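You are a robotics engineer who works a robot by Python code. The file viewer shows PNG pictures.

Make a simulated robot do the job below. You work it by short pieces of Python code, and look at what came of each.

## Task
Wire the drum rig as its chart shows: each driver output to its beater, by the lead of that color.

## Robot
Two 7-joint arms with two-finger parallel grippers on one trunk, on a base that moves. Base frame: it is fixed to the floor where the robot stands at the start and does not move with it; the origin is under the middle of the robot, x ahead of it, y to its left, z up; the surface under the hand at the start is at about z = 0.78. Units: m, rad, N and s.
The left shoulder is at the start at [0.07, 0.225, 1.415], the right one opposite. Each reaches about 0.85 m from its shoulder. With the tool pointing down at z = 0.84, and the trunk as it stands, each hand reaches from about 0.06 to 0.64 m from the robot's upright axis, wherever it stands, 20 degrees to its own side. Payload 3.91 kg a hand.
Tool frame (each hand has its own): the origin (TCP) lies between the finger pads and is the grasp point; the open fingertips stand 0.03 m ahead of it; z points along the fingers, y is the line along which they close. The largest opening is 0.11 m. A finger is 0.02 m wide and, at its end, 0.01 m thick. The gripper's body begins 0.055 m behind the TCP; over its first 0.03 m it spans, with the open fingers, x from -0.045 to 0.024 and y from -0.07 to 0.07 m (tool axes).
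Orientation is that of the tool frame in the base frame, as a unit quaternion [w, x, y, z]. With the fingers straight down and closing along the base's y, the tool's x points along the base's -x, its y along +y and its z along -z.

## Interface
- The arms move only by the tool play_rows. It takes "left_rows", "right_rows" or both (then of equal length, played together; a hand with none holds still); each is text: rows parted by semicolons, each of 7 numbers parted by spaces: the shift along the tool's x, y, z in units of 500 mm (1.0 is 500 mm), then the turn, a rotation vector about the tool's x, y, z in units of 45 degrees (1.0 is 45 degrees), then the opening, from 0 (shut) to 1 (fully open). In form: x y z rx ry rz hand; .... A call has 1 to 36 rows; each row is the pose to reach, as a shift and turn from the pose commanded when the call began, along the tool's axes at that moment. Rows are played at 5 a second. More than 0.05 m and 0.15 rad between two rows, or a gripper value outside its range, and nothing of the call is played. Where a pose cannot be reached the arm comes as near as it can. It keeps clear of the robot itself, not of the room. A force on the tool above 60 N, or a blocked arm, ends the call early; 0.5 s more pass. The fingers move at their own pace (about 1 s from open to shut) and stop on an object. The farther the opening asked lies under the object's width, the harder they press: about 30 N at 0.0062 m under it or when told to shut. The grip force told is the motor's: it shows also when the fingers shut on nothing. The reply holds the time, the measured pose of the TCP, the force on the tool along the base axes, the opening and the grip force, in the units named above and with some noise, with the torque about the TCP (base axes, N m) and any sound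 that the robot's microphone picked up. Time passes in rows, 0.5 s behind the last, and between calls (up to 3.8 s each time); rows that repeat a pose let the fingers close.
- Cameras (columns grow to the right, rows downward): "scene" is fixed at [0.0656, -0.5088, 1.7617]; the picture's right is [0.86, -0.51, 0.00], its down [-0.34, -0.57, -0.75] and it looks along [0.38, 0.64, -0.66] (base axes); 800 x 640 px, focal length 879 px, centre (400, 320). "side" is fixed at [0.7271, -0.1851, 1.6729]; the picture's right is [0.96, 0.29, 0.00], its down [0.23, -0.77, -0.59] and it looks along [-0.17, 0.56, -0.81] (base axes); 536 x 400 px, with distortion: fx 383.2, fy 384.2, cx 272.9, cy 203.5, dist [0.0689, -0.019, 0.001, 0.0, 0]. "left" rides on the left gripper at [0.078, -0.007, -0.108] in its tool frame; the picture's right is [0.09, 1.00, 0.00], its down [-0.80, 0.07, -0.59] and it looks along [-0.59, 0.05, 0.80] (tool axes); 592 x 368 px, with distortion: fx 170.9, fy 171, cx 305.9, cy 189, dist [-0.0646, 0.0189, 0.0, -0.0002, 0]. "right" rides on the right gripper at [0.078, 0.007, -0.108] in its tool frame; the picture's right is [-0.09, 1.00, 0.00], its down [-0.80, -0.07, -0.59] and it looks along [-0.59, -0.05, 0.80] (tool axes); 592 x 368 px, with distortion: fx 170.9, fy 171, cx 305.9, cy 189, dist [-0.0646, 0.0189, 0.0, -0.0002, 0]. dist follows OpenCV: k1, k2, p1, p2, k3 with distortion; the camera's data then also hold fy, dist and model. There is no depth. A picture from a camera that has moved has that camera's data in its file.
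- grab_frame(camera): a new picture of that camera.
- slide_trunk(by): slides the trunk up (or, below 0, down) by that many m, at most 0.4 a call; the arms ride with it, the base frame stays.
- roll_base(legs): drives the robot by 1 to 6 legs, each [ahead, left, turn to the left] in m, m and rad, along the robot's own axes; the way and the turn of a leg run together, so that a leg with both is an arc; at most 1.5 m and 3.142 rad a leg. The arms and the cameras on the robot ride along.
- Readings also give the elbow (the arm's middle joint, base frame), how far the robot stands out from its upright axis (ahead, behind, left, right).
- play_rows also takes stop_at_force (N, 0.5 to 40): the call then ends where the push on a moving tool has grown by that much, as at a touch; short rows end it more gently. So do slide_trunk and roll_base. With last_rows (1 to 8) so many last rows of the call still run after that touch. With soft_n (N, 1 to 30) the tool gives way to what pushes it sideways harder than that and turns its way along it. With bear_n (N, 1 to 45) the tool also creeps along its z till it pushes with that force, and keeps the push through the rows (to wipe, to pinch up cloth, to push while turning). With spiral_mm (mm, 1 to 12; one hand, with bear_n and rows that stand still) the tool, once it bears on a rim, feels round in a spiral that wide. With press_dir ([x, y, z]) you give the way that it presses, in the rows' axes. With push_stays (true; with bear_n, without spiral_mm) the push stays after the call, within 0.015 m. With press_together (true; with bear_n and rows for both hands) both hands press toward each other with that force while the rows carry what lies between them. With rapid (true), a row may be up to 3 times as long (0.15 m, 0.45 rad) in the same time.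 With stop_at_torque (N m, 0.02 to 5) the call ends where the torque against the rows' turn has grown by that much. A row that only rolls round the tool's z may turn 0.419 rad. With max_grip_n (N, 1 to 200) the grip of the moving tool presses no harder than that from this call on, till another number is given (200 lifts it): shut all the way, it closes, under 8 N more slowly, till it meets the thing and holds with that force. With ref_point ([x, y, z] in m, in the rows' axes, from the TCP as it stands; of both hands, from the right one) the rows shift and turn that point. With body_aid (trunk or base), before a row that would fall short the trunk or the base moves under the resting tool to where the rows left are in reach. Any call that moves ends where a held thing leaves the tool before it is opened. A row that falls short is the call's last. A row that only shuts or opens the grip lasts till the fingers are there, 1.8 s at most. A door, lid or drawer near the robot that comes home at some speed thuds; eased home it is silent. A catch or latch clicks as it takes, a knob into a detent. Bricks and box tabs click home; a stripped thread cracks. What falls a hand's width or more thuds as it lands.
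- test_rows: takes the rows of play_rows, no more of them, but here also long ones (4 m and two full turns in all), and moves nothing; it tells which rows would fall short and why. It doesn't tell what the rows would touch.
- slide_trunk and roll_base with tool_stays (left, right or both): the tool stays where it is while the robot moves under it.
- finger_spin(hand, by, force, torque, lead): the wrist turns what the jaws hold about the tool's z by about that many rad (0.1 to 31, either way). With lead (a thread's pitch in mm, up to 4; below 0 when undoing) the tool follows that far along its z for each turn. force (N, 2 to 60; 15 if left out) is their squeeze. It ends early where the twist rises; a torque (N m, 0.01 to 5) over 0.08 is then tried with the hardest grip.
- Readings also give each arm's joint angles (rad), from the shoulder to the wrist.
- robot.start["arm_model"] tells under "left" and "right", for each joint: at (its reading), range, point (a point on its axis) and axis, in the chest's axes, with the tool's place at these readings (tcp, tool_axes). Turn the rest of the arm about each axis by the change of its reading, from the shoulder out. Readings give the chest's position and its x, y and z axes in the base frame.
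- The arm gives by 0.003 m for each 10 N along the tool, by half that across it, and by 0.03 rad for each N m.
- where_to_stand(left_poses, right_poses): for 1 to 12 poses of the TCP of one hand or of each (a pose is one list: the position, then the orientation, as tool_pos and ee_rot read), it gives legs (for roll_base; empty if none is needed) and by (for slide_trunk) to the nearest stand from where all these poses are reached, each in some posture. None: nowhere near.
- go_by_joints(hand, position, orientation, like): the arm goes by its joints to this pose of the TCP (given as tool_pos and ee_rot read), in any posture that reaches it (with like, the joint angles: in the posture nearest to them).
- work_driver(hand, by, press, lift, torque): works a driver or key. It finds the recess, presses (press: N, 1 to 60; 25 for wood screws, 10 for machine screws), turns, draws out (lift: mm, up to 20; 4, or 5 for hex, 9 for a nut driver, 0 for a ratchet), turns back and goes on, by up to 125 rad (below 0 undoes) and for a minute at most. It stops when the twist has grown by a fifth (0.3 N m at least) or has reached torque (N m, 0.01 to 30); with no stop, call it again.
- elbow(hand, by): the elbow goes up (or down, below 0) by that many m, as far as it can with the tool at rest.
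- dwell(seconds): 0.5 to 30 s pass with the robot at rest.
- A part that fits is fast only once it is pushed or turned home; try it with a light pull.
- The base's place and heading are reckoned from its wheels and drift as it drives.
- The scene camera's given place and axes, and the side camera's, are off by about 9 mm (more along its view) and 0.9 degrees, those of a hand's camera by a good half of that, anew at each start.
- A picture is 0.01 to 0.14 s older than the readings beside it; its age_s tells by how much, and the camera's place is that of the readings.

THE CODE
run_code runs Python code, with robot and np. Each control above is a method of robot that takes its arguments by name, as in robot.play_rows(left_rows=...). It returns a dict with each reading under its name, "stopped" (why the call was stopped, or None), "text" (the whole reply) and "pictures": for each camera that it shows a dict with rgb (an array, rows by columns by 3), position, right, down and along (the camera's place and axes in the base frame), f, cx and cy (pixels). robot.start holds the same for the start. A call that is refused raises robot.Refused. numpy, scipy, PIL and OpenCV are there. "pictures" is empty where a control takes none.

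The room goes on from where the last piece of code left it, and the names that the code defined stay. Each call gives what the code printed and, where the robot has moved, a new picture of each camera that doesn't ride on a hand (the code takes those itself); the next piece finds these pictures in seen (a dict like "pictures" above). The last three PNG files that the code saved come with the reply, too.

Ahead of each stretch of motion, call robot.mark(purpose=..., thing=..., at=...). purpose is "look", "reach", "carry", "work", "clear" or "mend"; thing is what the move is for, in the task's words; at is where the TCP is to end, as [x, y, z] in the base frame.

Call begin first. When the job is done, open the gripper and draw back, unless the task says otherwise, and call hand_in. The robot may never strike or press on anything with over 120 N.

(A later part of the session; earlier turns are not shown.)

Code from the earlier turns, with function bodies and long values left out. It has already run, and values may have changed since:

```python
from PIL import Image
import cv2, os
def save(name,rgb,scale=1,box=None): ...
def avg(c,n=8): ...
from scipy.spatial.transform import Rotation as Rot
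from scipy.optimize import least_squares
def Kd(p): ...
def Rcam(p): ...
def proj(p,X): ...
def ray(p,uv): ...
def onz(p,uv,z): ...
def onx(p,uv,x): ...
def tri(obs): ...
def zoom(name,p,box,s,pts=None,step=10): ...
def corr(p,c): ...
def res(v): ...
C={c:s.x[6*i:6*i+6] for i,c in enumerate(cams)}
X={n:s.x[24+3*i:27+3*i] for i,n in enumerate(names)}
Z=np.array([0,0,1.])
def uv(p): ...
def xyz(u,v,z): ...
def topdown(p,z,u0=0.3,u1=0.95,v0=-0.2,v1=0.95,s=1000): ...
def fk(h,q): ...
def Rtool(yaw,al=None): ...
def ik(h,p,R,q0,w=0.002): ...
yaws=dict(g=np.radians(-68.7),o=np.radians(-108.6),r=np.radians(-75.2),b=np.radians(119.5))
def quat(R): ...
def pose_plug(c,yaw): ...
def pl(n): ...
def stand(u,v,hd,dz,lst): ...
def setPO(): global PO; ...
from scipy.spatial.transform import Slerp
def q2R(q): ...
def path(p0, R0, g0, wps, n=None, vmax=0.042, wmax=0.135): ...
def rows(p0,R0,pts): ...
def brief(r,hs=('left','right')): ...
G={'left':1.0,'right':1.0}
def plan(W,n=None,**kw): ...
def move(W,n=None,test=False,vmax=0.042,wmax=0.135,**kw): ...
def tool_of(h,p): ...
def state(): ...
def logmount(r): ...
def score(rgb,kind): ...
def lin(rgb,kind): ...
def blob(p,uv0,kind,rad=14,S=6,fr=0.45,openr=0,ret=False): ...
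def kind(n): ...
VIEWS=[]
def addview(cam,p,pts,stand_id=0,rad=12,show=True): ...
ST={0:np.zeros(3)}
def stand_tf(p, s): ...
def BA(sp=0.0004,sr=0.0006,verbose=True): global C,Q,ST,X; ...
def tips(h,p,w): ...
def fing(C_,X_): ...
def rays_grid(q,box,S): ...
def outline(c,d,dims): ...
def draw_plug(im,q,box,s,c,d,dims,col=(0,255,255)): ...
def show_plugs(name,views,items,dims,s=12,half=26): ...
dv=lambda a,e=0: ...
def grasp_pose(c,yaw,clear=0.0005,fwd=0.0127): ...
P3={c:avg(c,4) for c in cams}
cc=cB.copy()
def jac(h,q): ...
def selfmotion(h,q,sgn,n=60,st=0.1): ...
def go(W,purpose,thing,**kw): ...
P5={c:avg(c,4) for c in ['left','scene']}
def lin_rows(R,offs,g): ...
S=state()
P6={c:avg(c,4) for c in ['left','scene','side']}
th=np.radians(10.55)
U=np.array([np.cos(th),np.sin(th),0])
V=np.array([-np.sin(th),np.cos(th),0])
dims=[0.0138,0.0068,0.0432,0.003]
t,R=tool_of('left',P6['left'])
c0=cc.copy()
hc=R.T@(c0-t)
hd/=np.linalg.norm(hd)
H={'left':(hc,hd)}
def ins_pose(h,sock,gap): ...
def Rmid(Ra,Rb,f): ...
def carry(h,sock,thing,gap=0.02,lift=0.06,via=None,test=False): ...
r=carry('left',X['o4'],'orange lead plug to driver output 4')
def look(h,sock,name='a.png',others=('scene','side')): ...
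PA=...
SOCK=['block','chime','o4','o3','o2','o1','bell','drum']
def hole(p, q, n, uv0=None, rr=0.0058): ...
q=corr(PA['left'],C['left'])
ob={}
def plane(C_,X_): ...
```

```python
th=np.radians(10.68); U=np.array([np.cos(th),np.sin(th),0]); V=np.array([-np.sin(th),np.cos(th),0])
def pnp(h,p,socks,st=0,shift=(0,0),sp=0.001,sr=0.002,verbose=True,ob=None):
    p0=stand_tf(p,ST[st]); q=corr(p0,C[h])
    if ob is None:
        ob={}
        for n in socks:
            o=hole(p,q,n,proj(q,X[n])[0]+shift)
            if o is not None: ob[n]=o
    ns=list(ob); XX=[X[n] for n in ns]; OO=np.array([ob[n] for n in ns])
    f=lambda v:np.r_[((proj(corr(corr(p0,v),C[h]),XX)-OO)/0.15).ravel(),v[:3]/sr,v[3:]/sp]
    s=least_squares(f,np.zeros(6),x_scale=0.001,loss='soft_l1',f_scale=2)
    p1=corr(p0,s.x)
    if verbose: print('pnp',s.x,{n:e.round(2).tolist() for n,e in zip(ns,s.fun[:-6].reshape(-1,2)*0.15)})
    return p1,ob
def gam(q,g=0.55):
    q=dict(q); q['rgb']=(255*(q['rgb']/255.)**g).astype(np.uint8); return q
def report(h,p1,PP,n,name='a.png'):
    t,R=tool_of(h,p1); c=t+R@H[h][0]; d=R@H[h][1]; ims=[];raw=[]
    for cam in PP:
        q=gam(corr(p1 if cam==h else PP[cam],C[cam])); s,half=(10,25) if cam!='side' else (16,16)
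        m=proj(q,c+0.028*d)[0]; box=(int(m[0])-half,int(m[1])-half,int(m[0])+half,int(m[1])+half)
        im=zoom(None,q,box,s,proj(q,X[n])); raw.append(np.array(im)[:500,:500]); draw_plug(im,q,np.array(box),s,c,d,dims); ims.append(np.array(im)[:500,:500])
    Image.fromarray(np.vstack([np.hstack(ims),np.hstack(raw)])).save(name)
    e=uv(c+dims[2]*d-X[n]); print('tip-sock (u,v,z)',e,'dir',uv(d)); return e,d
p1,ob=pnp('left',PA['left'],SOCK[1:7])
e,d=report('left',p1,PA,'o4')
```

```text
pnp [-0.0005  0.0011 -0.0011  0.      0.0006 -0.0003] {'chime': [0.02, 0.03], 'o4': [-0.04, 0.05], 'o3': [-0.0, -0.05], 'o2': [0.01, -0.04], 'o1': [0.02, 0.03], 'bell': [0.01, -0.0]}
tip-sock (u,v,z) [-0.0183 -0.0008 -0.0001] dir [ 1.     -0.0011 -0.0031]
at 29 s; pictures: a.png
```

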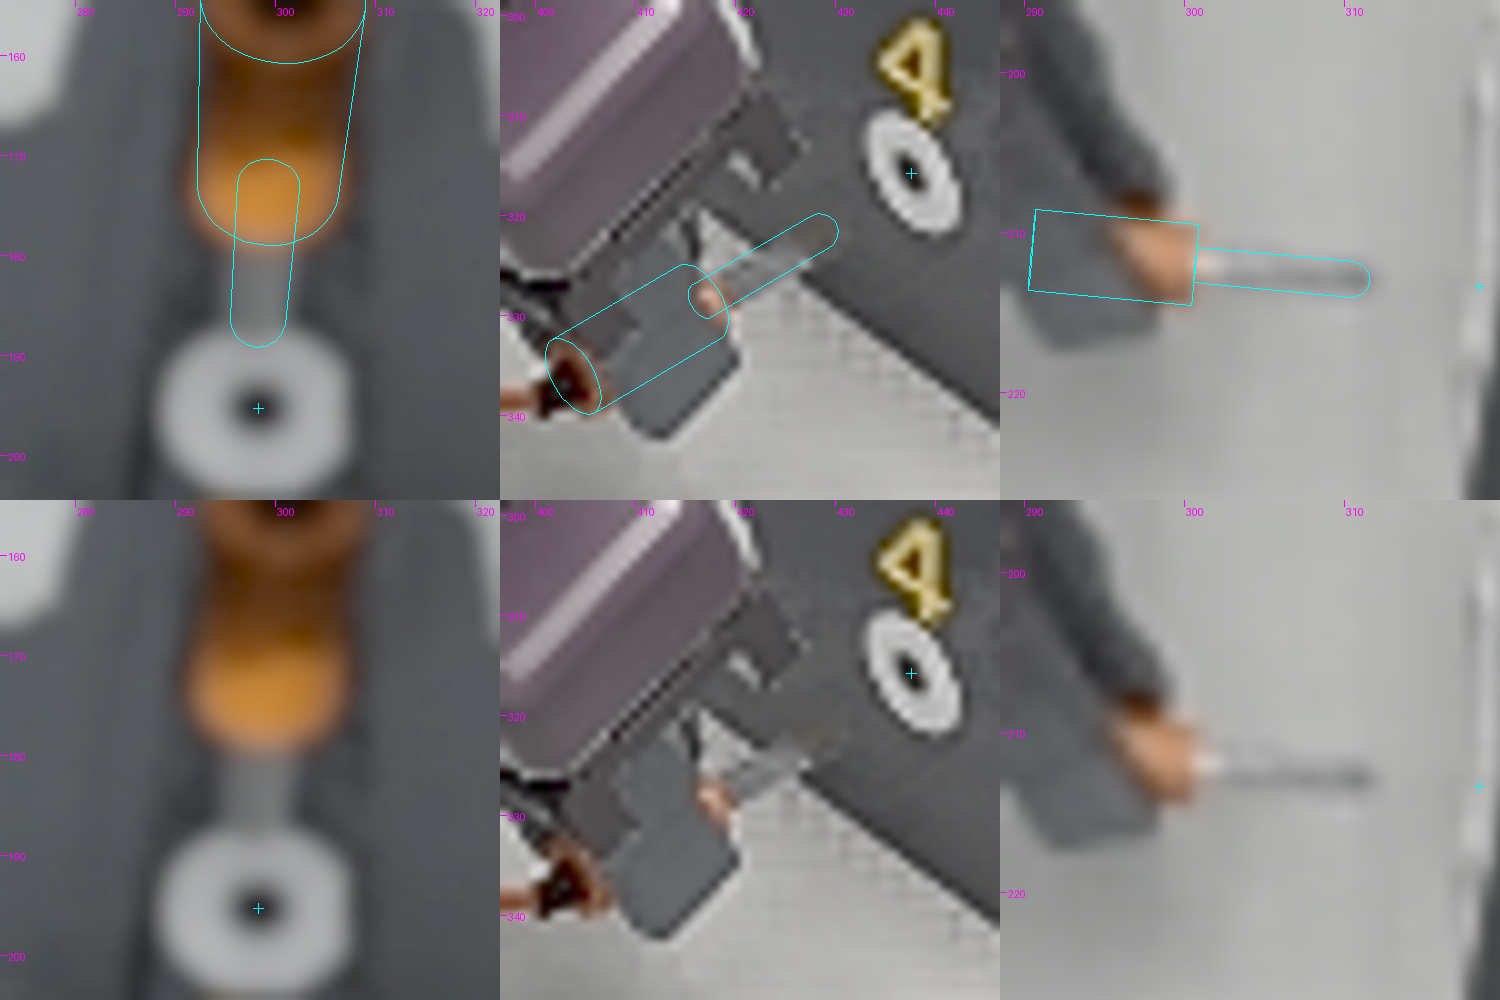

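```python
PIN=dims[2]-dims[0]
def push_in(h,e,thing,force=8,extra=0.0,step=0.003):
    t,R=state()[h]; gap=-e[0]; corrv=-e[1]*V-e[2]*Z; tot=gap+PIN+extra
    us=[]; u=0
    while u<tot-1e-6:
        u=min(tot,u+(0.005 if u<gap-0.009 else (0.002 if u<gap+0.004 else step))); us.append(u)
    offs=[u*U+corrv*min(1,u/max(gap-0.008,0.003)) for u in us]
    robot.mark(purpose='work',thing=thing,at=(t+offs[-1]).tolist())
    r=robot.play_rows(**{h+'_rows':lin_rows(R,offs,0.0)},stop_at_force=force); brief(r,[h])
    t2=state()[h][0]; print('went',uv(t2-t),'depth',(t2-t)@U-gap,'of',PIN,'F',uv(r[h+'_wrist_force']))
    return r
r=push_in('left',e+[0,-0.0003,-0.0003],'orange lead plug into driver output 4')
PB={c:avg(c,4) for c in ['left','scene','side']}
p1,ob=pnp('left',PB['left'],['chime','o3','o2','o1','bell'])
e,d=report('left',p1,PB,'o4')
```

```text
stopped: stopped in row 17 (left hand): the force on the tool changed by as much as was asked; the commanded pose now lies on the row's line, as far along as the tool got t 33.2
left [0.6419, 0.4021, 0.8503] F [-0.6, 0.0, -1.1] T [-0.04, 0.06, -0.02] w 0.0128 30.0 q [1.115, 0.888, -1.328, 1.114, -0.904, -0.321, 1.81] elb [0.2552, 0.4461, 1.1619]
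chest [0.0052, 0.0001, 1.2447] base [0.0011, -0.0025, -0.003] out [0.665, 0.265, 0.516, 0.557]
>> left joints allow a turn about the tool's z of: [5.411, -5.76]
>> stopped in row 17 (left hand): the force on the tool changed by as much as was asked; the commanded pose now lies on the row's line, as far along as the tool got
went [0.038  0.0016 0.002 ] depth 0.019700349774442953 of 0.029400000000000003 F [-0.5896  0.1112 -1.1   ]
pnp [ 0.0005 -0.0002 -0.0013 -0.0001 -0.0005 -0.0008] {'chime': [-0.02, 0.03], 'o3': [0.02, -0.01], 'o2': [-0.03, -0.05], 'o1': [0.02, 0.02]}
tip-sock (u,v,z) [0.0185 0.0004 0.0007] dir [ 1.     -0.0018 -0.0084]
at 33 s; pictures: scene, side, a.png
```

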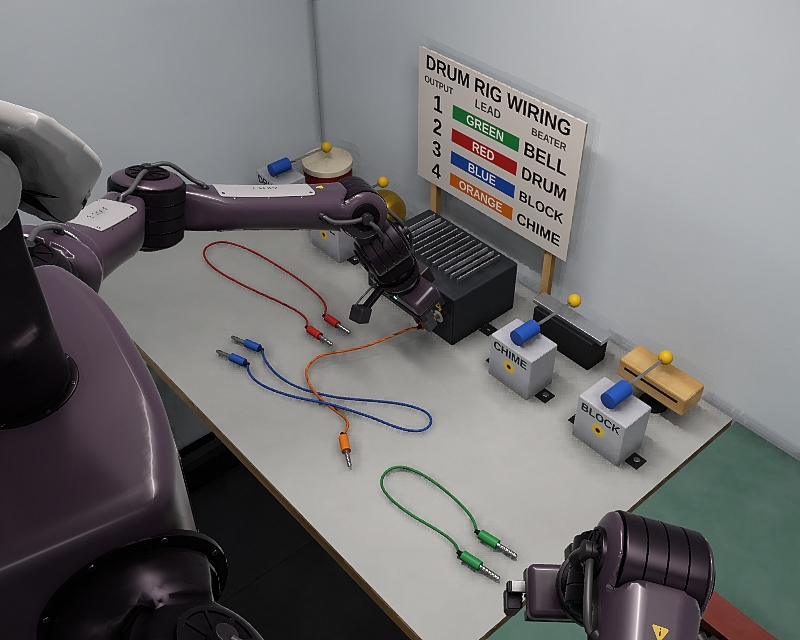

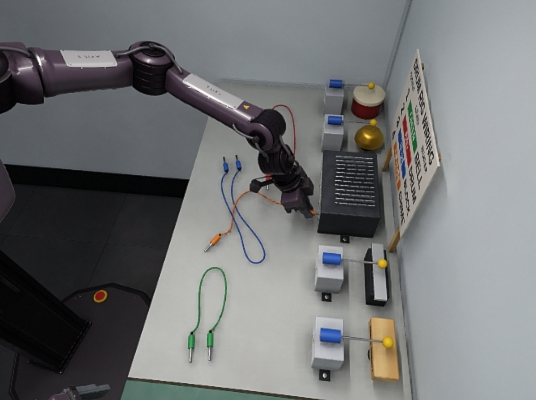

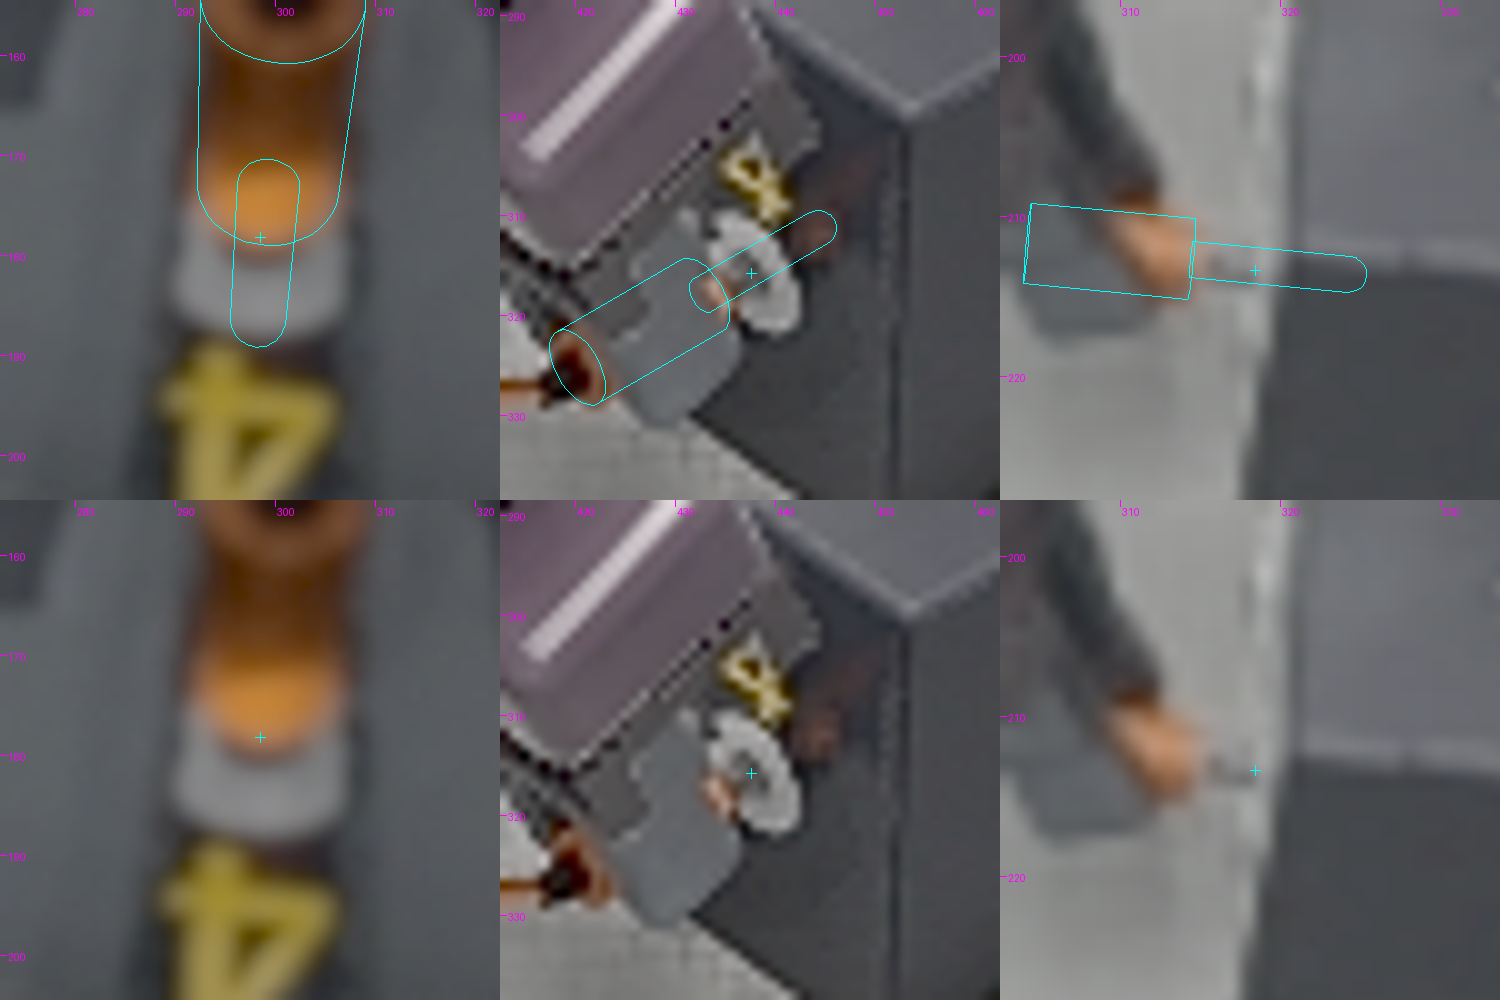

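```python
def press(h,dist,thing,force=22,step=0.0015):
    t,R=state()[h]; n=int(np.ceil(dist/step)); offs=[U*dist*k/n for k in range(1,n+1)]
    robot.mark(purpose='work',thing=thing,at=(t+offs[-1]).tolist())
    r=robot.play_rows(**{h+'_rows':lin_rows(R,offs,0.0)},stop_at_force=force); brief(r,[h])
    t2=state()[h][0]; print('went',uv(t2-t),'F',uv(r[h+'_wrist_force'])); return r
r=press('left',0.016,'orange lead plug home in driver output 4')
PB={c:avg(c,4) for c in ['left','scene','side']}
p1,ob=pnp('left',PB['left'],['chime','o3','o2','o1'])
e,d=report('left',p1,PB,'o4')
```

```text
stopped: None t 35.6
left [0.6513, 0.4033, 0.851] F [-13.2, -2.2, -0.3] T [-0.05, 0.18, 0.03] w 0.0127 30.3 q [1.136, 0.833, -1.328, 1.014, -0.918, -0.298, 1.772] elb [0.2709, 0.4335, 1.159]
chest [0.002, -0.0007, 1.2451] base [0.001, -0.0025, -0.003] out [0.676, 0.265, 0.504, 0.557]
>> left joints allow a turn about the tool's z of: [5.411, -5.76]
>> heard: snap
went [ 0.0112 -0.0011  0.0016] F [-13.3791   0.2844  -0.3   ]
pnp [ 0.001  -0.0001 -0.0003  0.0009 -0.0018 -0.0004] {'chime': [-0.01, 0.02], 'o3': [0.05, -0.06], 'o2': [0.01, -0.05], 'o1': [-0.03, 0.06]}
tip-sock (u,v,z) [0.0291 0.0002 0.0005] dir [ 0.9999 -0.0013 -0.0161]
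at 36 s; pictures: scene, side, a.png
```

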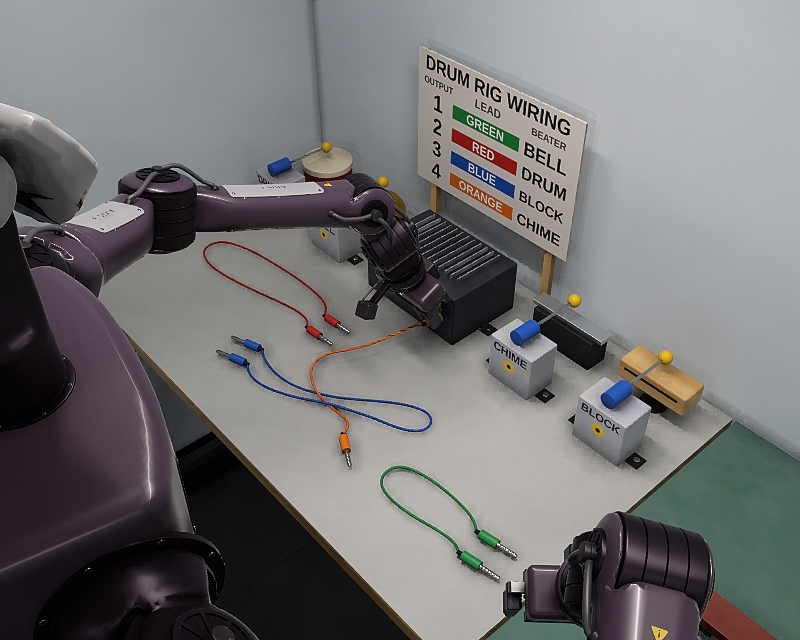

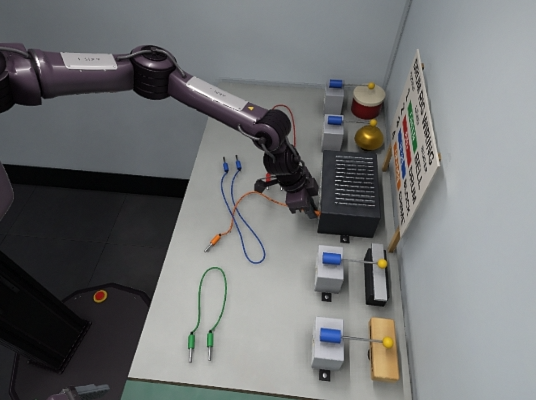

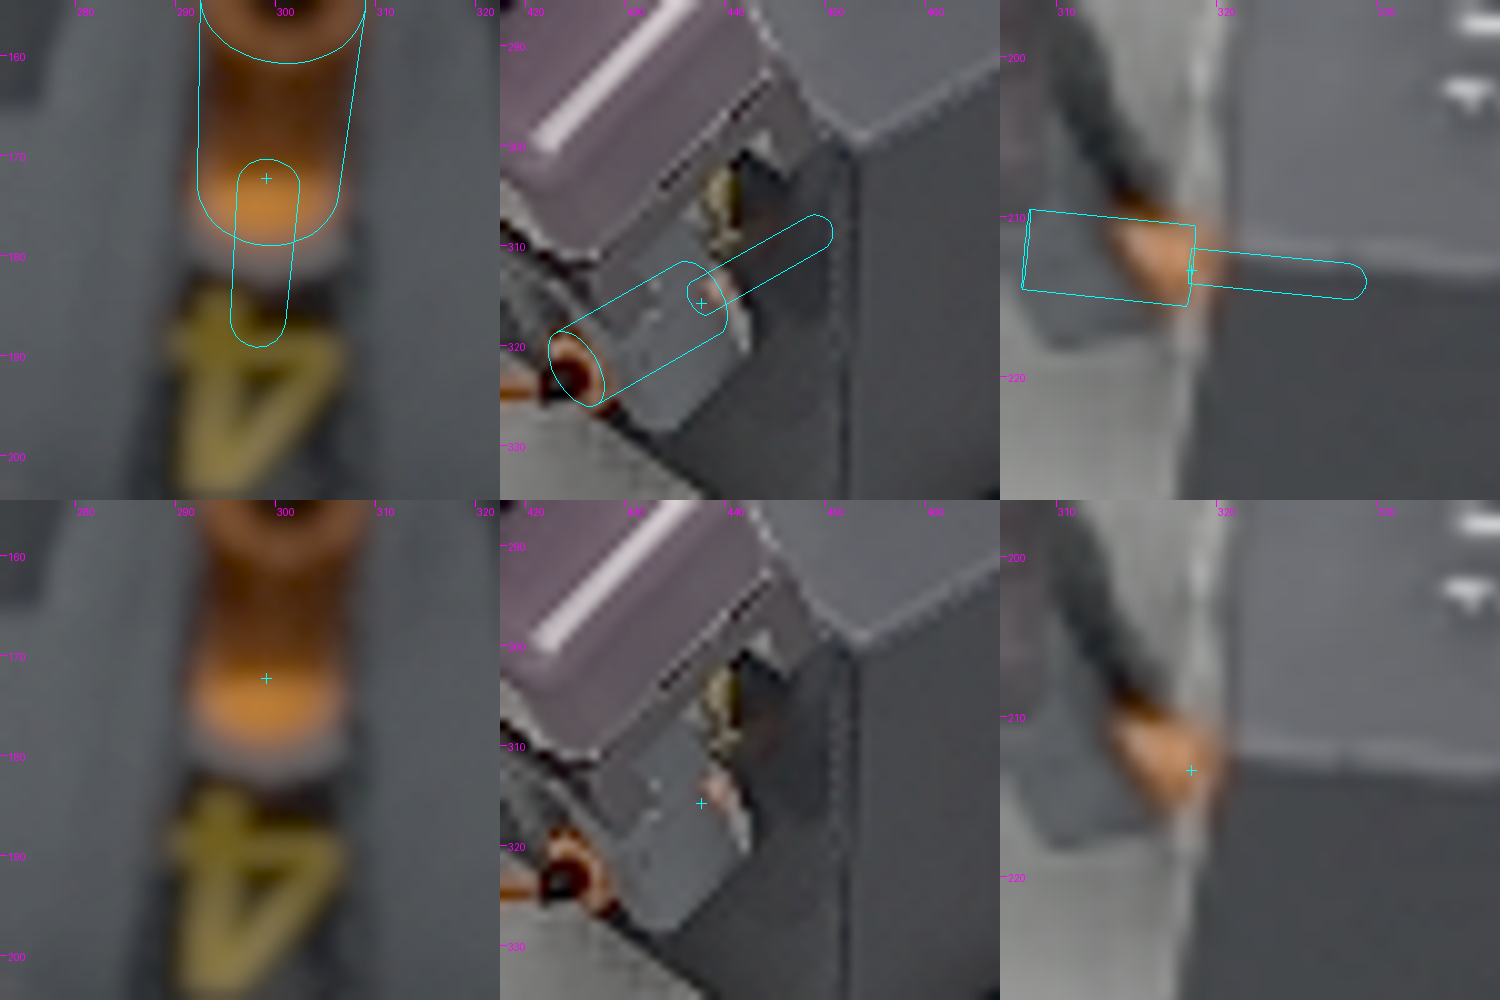

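```python
def tug(h,F,thing,pull=3.5):
    t,R=state()[h]; back=(max(0,-F)+pull)/2800.
    offs=[-U*back*f for f in(0.4,0.8,1,1,1)]
    robot.mark(purpose='work',thing=thing,at=(t+offs[-1]).tolist())
    r=robot.play_rows(**{h+'_rows':lin_rows(R,offs,0.0)}); brief(r,[h])
    t2=state()[h][0]; print('back cmd',back,'went',uv(t2-t),'F',uv(r[h+'_wrist_force'])); return r
r=tug('left',uv(r['left_wrist_force'])[0],'light pull on the orange lead plug')
PB={c:avg(c,4) for c in ['left','scene','side']}
p1,ob=pnp('left',PB['left'],['chime','o3','o2','o1'])
e,d=report('left',p1,PB,'o4')
```

```text
stopped: None t 36.7
left [0.6511, 0.4033, 0.8506] F [-0.6, 0.5, -0.7] T [-0.02, 0.03, 0.01] w 0.0127 30.1 q [1.126, 0.852, -1.323, 1.045, -0.906, -0.309, 1.78] elb [0.262, 0.4374, 1.1563]
chest [0.0056, 0.0007, 1.2464] base [0.0012, -0.0025, -0.003] out [0.675, 0.265, 0.508, 0.557]
>> left joints allow a turn about the tool's z of: [5.411, -5.76]
back cmd 0.006028234125365028 went [-0.0017  0.0004 -0.0013] F [-0.4969  0.6025 -0.7   ]
pnp [ 0.0003  0.0012 -0.0011  0.0003 -0.0005  0.0005] {'chime': [0.01, 0.04], 'o3': [-0.01, -0.08], 'o2': [-0.02, -0.04], 'o1': [0.03, 0.06]}
tip-sock (u,v,z) [0.0292 0.0003 0.0007] dir [ 1.     -0.0017 -0.0057]
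at 37 s; pictures: scene, side, a.png
```

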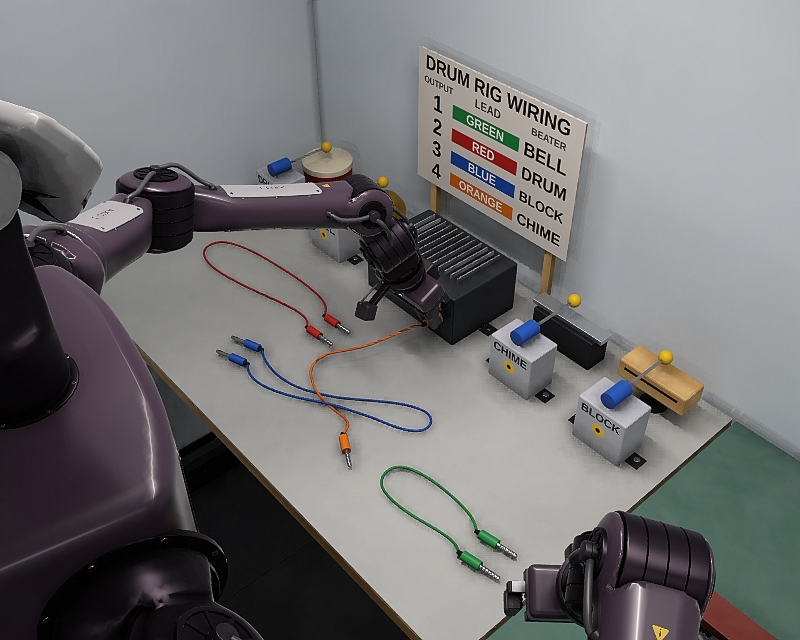

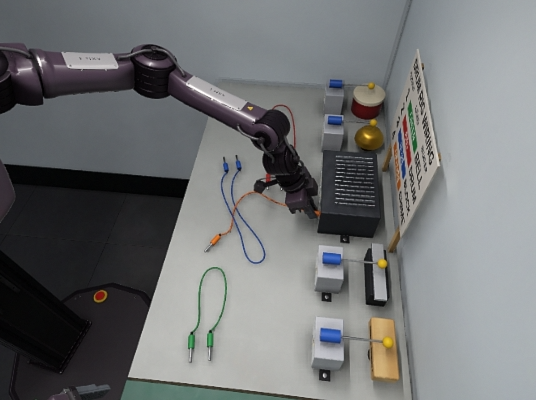

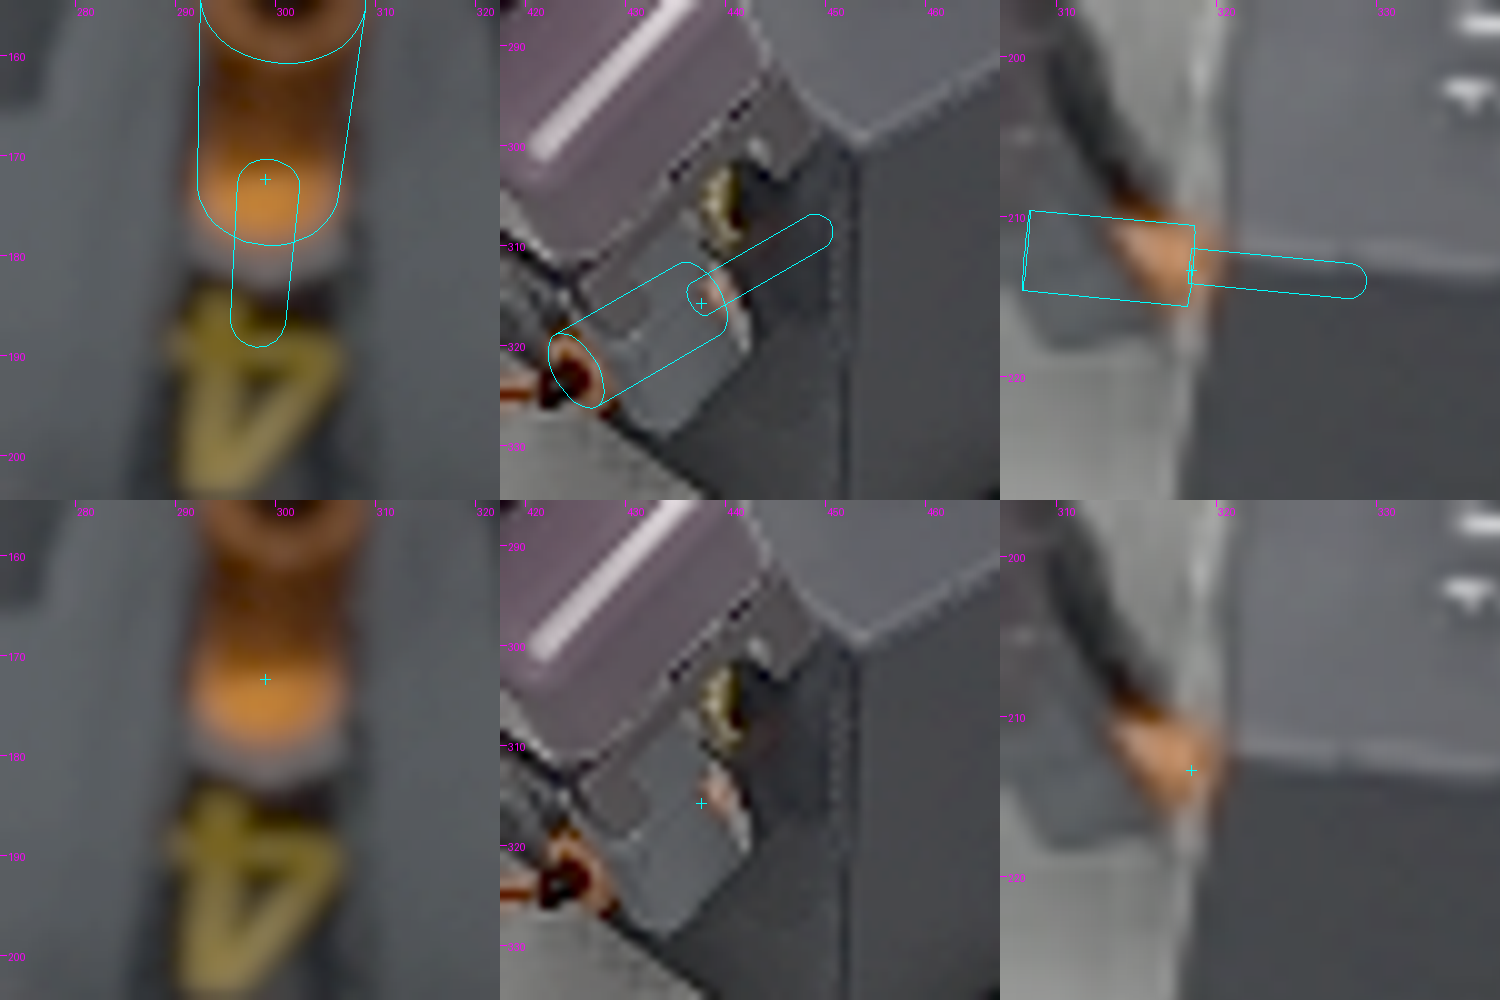

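```python
def tug(h,F,thing,pull=3.5,k=2100.):
    t,R=state()[h]; back=(max(0,-F)+pull)/k
    offs=[-U*back*f for f in((0.5,0.85,1,1,1) if back>0.003 else (1,1,1))]
    robot.mark(purpose='work',thing=thing,at=t.tolist())
    r=robot.play_rows(**{h+'_rows':lin_rows(R,offs,0.0)}); brief(r,[h])
    t2=state()[h][0]; print('back cmd',back,'went',uv(t2-t),'F',uv(r[h+'_wrist_force'])); return r
r=tug('left',0,'light pull on the orange lead plug')
PB={c:avg(c,4) for c in ['left','scene','side']}
p1,ob=pnp('left',PB['left'],['chime','o3','o2','o1'])
e,d=report('left',p1,PB,'o4')
# the other orange plug
def locate(n,guess,views,rad=14):
    obs=[]
    for q in views:
        m=proj(q,guess)[0]; o=blob(q,m,n[0],rad,openr=1.2); obs.append((q,o)); print(n,'shift px',(o-m).round(2),onz(q,o,0.789))
    return obs
locate('oA',X['oA'],[corr(PB[c],C[c]) for c in('scene','side')]);
```

```text
stopped: None t 37.4
left [0.651, 0.4033, 0.8505] F [3.9, 0.9, -2.3] T [-0.01, 0.02, 0.02] w 0.0127 29.9 q [1.124, 0.857, -1.323, 1.056, -0.904, -0.312, 1.784] elb [0.2619, 0.4386, 1.158]
chest [0.0063, 0.0005, 1.2455] base [0.0011, -0.0025, -0.003] out [0.675, 0.265, 0.51, 0.557]
>> left joints allow a turn about the tool's z of: [5.411, -5.76]
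back cmd 0.0016666666666666668 went [-0.0001  0.0001 -0.0001] F [ 3.9992  0.1616 -2.3   ]
pnp [ 0.0002  0.0011 -0.0011  0.0002 -0.0004  0.0005] {'chime': [0.01, 0.04], 'o3': [-0.02, -0.07], 'o2': [-0.02, -0.03], 'o1': [0.02, 0.05]}
tip-sock (u,v,z) [0.0292 0.0003 0.0007] dir [ 1.     -0.0017 -0.0039]
oA shift px [-0.17 -0.36] [0.4303 0.2725 0.789 ]
oA shift px [0.04 0.04] [0.4303 0.2717 0.789 ]
at 37 s; pictures: scene, side, a.png
```

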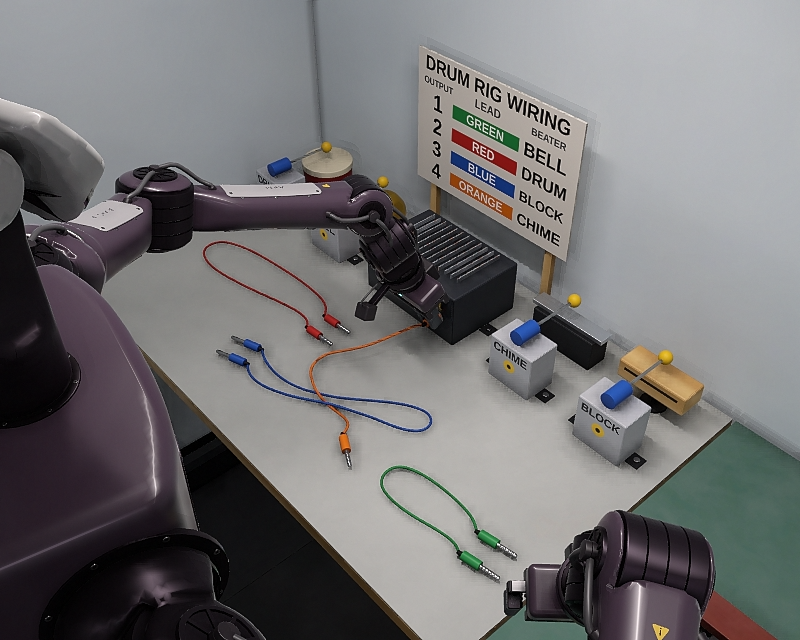

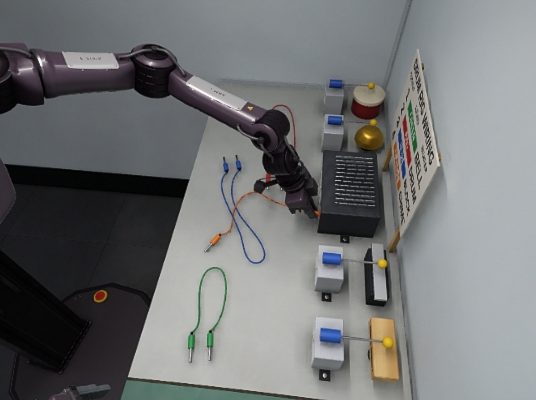

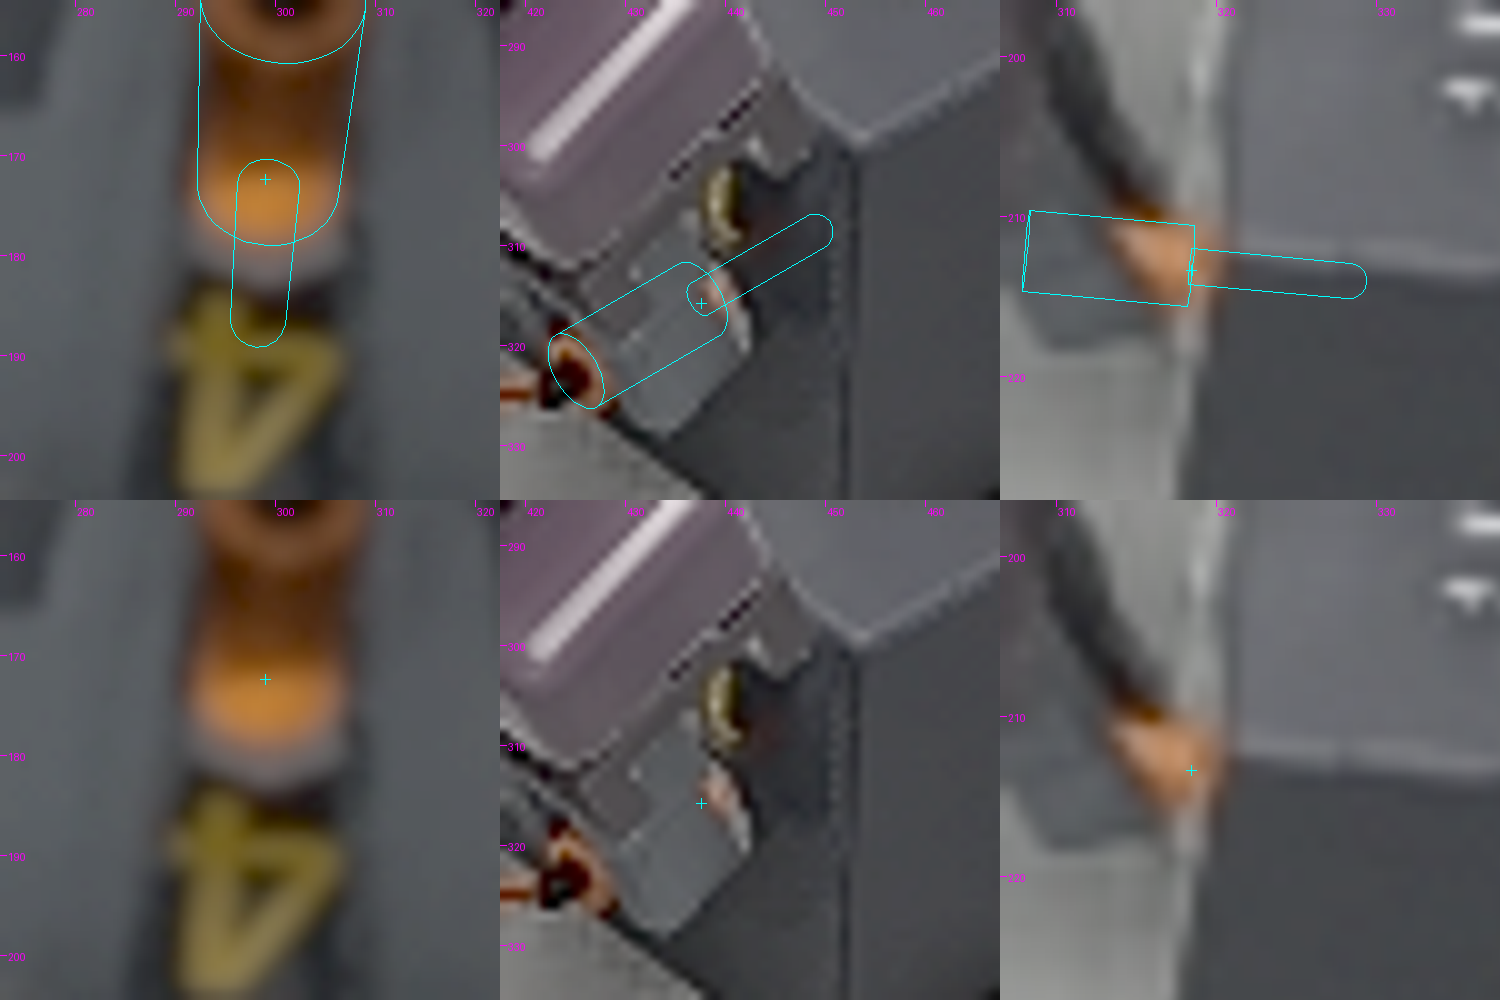

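```python
GO=0.245
def release(h,thing):
    t,R=state()[h]; robot.mark(purpose='clear',thing=thing,at=t.tolist())
    r=robot.play_rows(**{h+'_rows':lin_rows(R,[0.001*U],GO)}); G[h]=GO; brief(r,[h]); return r
def reach(h,c,yaw,thing,via=None,test=False,up=0.022,other=None,g=None):
    t,R=state()[h]; pg,Rg=grasp_pose(c,yaw); g=GO if g is None else g
    p1=t+0.035*Z-0.012*U
    mid=(p1+pg)/2; mid[2]=max(p1[2]+0.01,pg[2]+0.09)
    if via is not None: mid=via
    W={h:[(p1,R,G[h]),(mid,Rmid(R,Rg,0.55),g),(pg+(up+0.025)*Z-0.006*dv(yaw),Rg,g),(pg+up*Z,Rg,g)]}
    if other: W.update(other)
    if test: return move(W,test=True)
    return go(W,'reach',thing)
def pregrasp_look(h,c,yaw,k,st=0,name='a.png',rad=20):
    PP={cam:avg(cam,4) for cam in(h,'scene','side')}
    q=corr(PP[h],C[h]); cg=c.copy(); cg[2]=0.789
    m=proj(q,cg)[0]; o=blob(q,m,k,rad,openr=2.0); c2=onz(q,o,0.789); print('plug seen',c2,'shift',c2-cg,'px',o-m)
    return PP,q,c2
release('left','orange lead plug in driver output 4')
r=reach('left',X['oA'],yaws['o'],'second orange lead plug')
if r:
    PP,q,c2=pregrasp_look('left',X['oA'],yaws['o'],'o')
    show_plugs('a.png',[q,corr(PP['scene'],C['scene'])],[(c2*[1,1,0]+0.7873*Z+0.0005*dv(yaws['o']),dv(yaws['o']))],dims,s=8,half=40)
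    # same measure on the first grasp, for reference
    for PX in(P3,P5):
        q0=corr(PX['left'],C['left']); o=blob(q0,proj(q0,X['oB'])[0],'o',20,openr=2.0); print('ref',onz(q0,o,0.789)-X['oB'])
```

```text
stopped: None t 39.1
left [0.6507, 0.4041, 0.8504] F [0.3, -0.8, 0.2] T [0.01, -0.01, 0.02] w 0.0275 0.1 q [1.126, 0.857, -1.321, 1.052, -0.908, -0.309, 1.78] elb [0.2624, 0.4374, 1.16]
chest [0.0051, -0.0005, 1.2459] base [0.001, -0.0025, -0.003] out [0.676, 0.265, 0.509, 0.557]
>> left joints allow a turn about the tool's z of: [5.411, -5.76]
stopped: None t 43.9
left [0.4341, 0.2833, 0.8337] F [0.3, -0.1, -0.5] T [0.02, -0.01, -0.01] w 0.0275 0.0 q [1.159, 1.087, -1.553, 1.548, -1.166, 0.25, 0.105] elb [0.2162, 0.4819, 1.1828]
chest [0.0062, 0.0003, 1.2466] base [0.001, -0.0025, -0.003] out [0.526, 0.265, 0.546, 0.557]
>> left joints allow a turn about the tool's z of: [3.316, -2.967]
plug seen [0.4293 0.2723 0.789 ] shift [-0.0008  0.0005  0.    ] px [-0.9699 -0.204 ]
ref [ 0.0005 -0.001   0.    ]
ref [ 0.0003 -0.0024  0.    ]
at 44 s; pictures: scene, side, a.png
```

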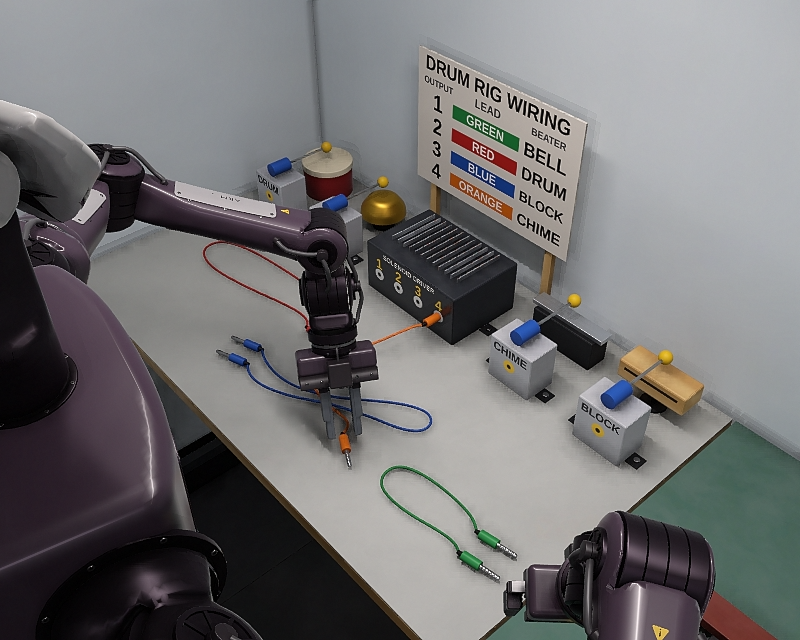

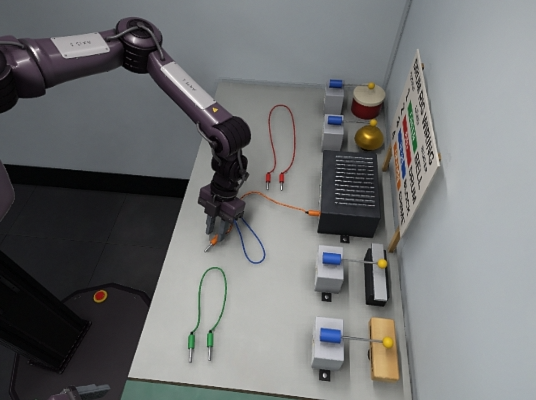

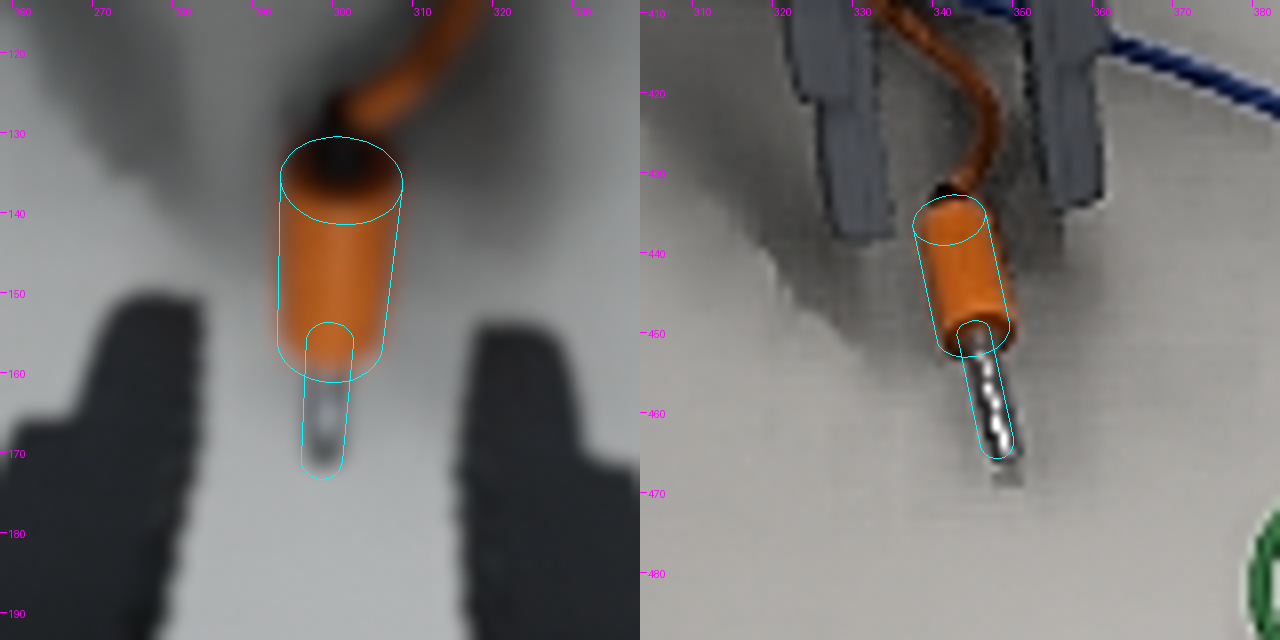

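```python
def grasp(h,c2,yaw,thing):
    c=c2-0.0013*dv(yaw); pg,Rg=grasp_pose(c,yaw)
    t,R=state()[h]
    r=go({h:[(pg+0.004*Z,Rg,G[h])]},'reach',thing,n=3)
    if r is None: return
    t,R=state()[h]; lat=(pg-t)*[1,1,0]
    offs=[lat*min(1,k/2)-0.00125*k*Z for k in range(1,8)]; offs+=[offs[-1]+0.0003*Z]
    robot.mark(purpose='reach',thing=thing,at=pg.tolist())
    r=robot.play_rows(**{h+'_rows':lin_rows(R,offs[:-1],G[h])},stop_at_force=2.5); brief(r,[h])
    touched=r['stopped'] is not None
    if not touched: print('NO TOUCH',state()[h][0]-pg); return
    t,R=state()[h]; print('at touch',t-pg)
    if (t-pg)[2]>0.0025: print('HIGH TOUCH'); return
    r=robot.play_rows(**{h+'_rows':lin_rows(R,[0.0003*Z],0.0)}); G[h]=0; brief(r,[h]); return r
def inhand(h,name='a.png',dshift=0.0,ref=None):
    p=avg(h,4); q=corr(p,C[h]); t,R=tool_of(h,p); c=t+R@H[h][0]; d=R@H[h][1]
    box=(274,142,324,196) if h=='left' else (281,142,331,196)
    ims=[]
    for pp in (p,)+((ref,) if ref is not None else ()):
        q=gam(corr(pp,C[h]),0.7); t,R=tool_of(h,pp); im=zoom(None,q,box,12); draw_plug(im,q,np.array(box),12,t+R@H[h][0],R@H[h][1],dims); ims.append(np.array(im))
    Image.fromarray(np.hstack(ims)).save(name); return p
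r=grasp('left',c2,yaws['o'],'second orange lead plug')
pin=inhand('left',ref=P6['left'])
```

```text
stopped: None t 44.9
left [0.4342, 0.2836, 0.8173] F [-0.3, 0.8, 0.5] T [0.01, 0.01, -0.01] w 0.0275 0.0 q [1.129, 1.063, -1.564, 1.508, -1.133, 0.244, 0.084] elb [0.2211, 0.4777, 1.176]
chest [0.0062, 0.0003, 1.2466] base [0.001, -0.0025, -0.003] out [0.526, 0.265, 0.542, 0.557]
>> left joints allow a turn about the tool's z of: [3.316, -2.967]
stopped: stopped in row 6 (left hand): the force on the tool changed by as much as was asked; the commanded pose now lies on the row's line, as far along as the tool got t 46.6
left [0.4328, 0.2843, 0.8111] F [0.3, 0.1, -0.7] T [0.02, 0.03, 0.01] w 0.0275 0.0 q [1.119, 1.063, -1.567, 1.501, -1.122, 0.243, 0.077] elb [0.2153, 0.4763, 1.1752]
chest [0.0062, 0.0003, 1.2466] base [0.001, -0.0025, -0.003] out [0.526, 0.265, 0.542, 0.557]
>> left joints allow a turn about the tool's z of: [3.316, -2.967]
>> stopped in row 6 (left hand): the force on the tool changed by as much as was asked; the commanded pose now lies on the row's line, as far along as the tool got
at touch [-0.0002  0.0014 -0.0014]
stopped: None t 47.1
left [0.4333, 0.2838, 0.8113] F [-0.3, -0.1, -0.6] T [0.01, -0.01, -0.03] w 0.0123 30.5 q [1.119, 1.059, -1.567, 1.499, -1.126, 0.244, 0.077] elb [0.218, 0.477, 1.1757]
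chest [0.0062, 0.0003, 1.2466] base [0.001, -0.0025, -0.003] out [0.526, 0.265, 0.541, 0.557]
>> left joints allow a turn about the tool's z of: [3.316, -2.967]
at 47 s; pictures: scene, side, a.png
```

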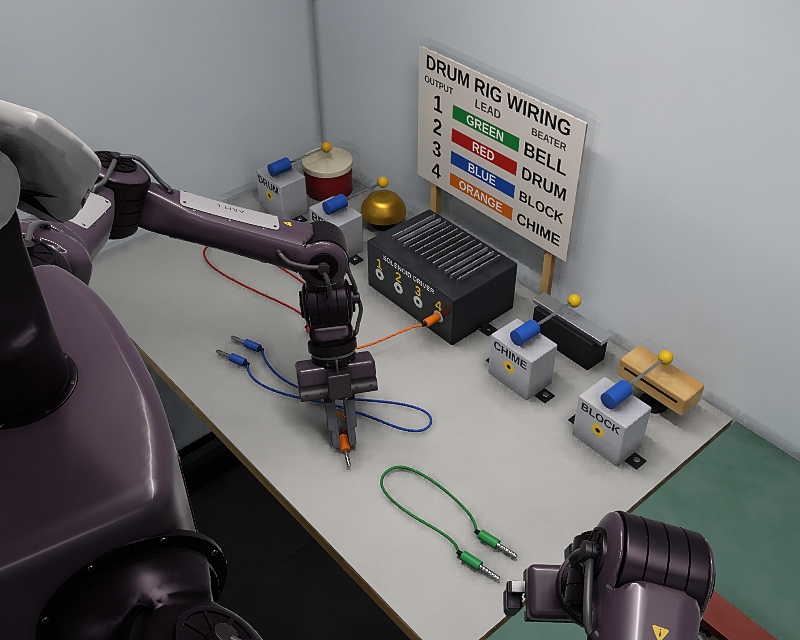

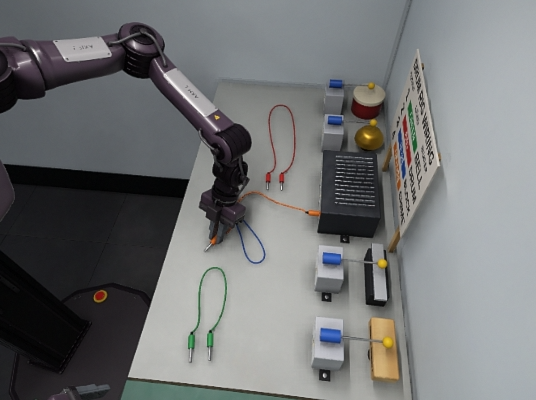

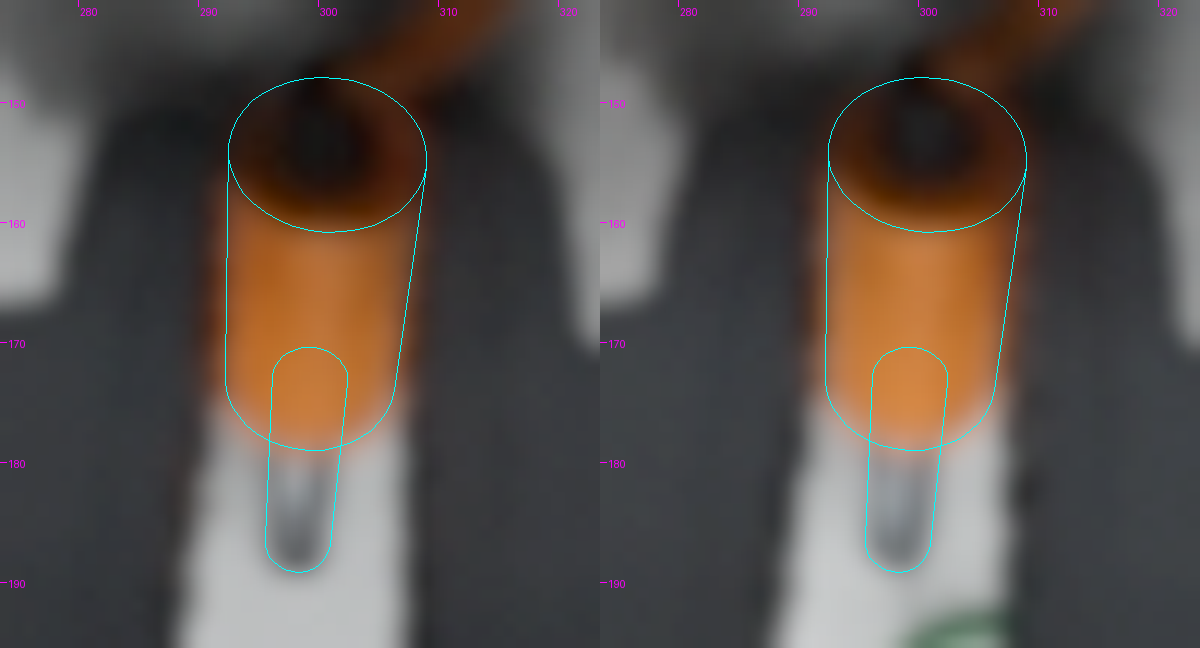

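```python
r=carry('left',X['chime'],'orange lead plug to the chime beater',gap=0.018,lift=0.04)
def aim(h,n,socks,st=0,shift=(0,0),**kw):
    PP={c:avg(c,4) for c in (h,'scene','side')}
    p1,ob=pnp(h,PP[h],socks,st=st,shift=shift,**kw); e,d=report(h,p1,PP,n); save('b.png',PP[h]['rgb'],2); return e,PP,ob
if r: e,PB,ob=aim('left','chime',['block','chime','o3','o2','o1'])
```

```text
stopped: None t 52.1
left [0.6347, 0.2366, 0.8498] F [-0.4, -0.8, 0.1] T [0.0, -0.02, -0.01] w 0.0122 30.2 q [1.094, 0.674, -1.307, 1.279, -1.014, -0.59, 2.105] elb [0.2932, 0.397, 1.1377]
chest [0.004, -0.0011, 1.2455] base [0.001, -0.0025, -0.003] out [0.657, 0.265, 0.471, 0.558]
>> left joints allow a turn about the tool's z of: [5.76, -3.665]
pnp [ 0.0006 -0.0005 -0.0014  0.0004 -0.0006 -0.0007] {'block': [-0.03, -0.04], 'chime': [0.04, 0.09], 'o3': [0.0, -0.02], 'o2': [-0.02, -0.04], 'o1': [0.01, -0.01]}
tip-sock (u,v,z) [-0.0196  0.0002  0.001 ] dir [ 1.     -0.0002 -0.0021]
at 52 s; pictures: scene, side, a.png, b.png
```

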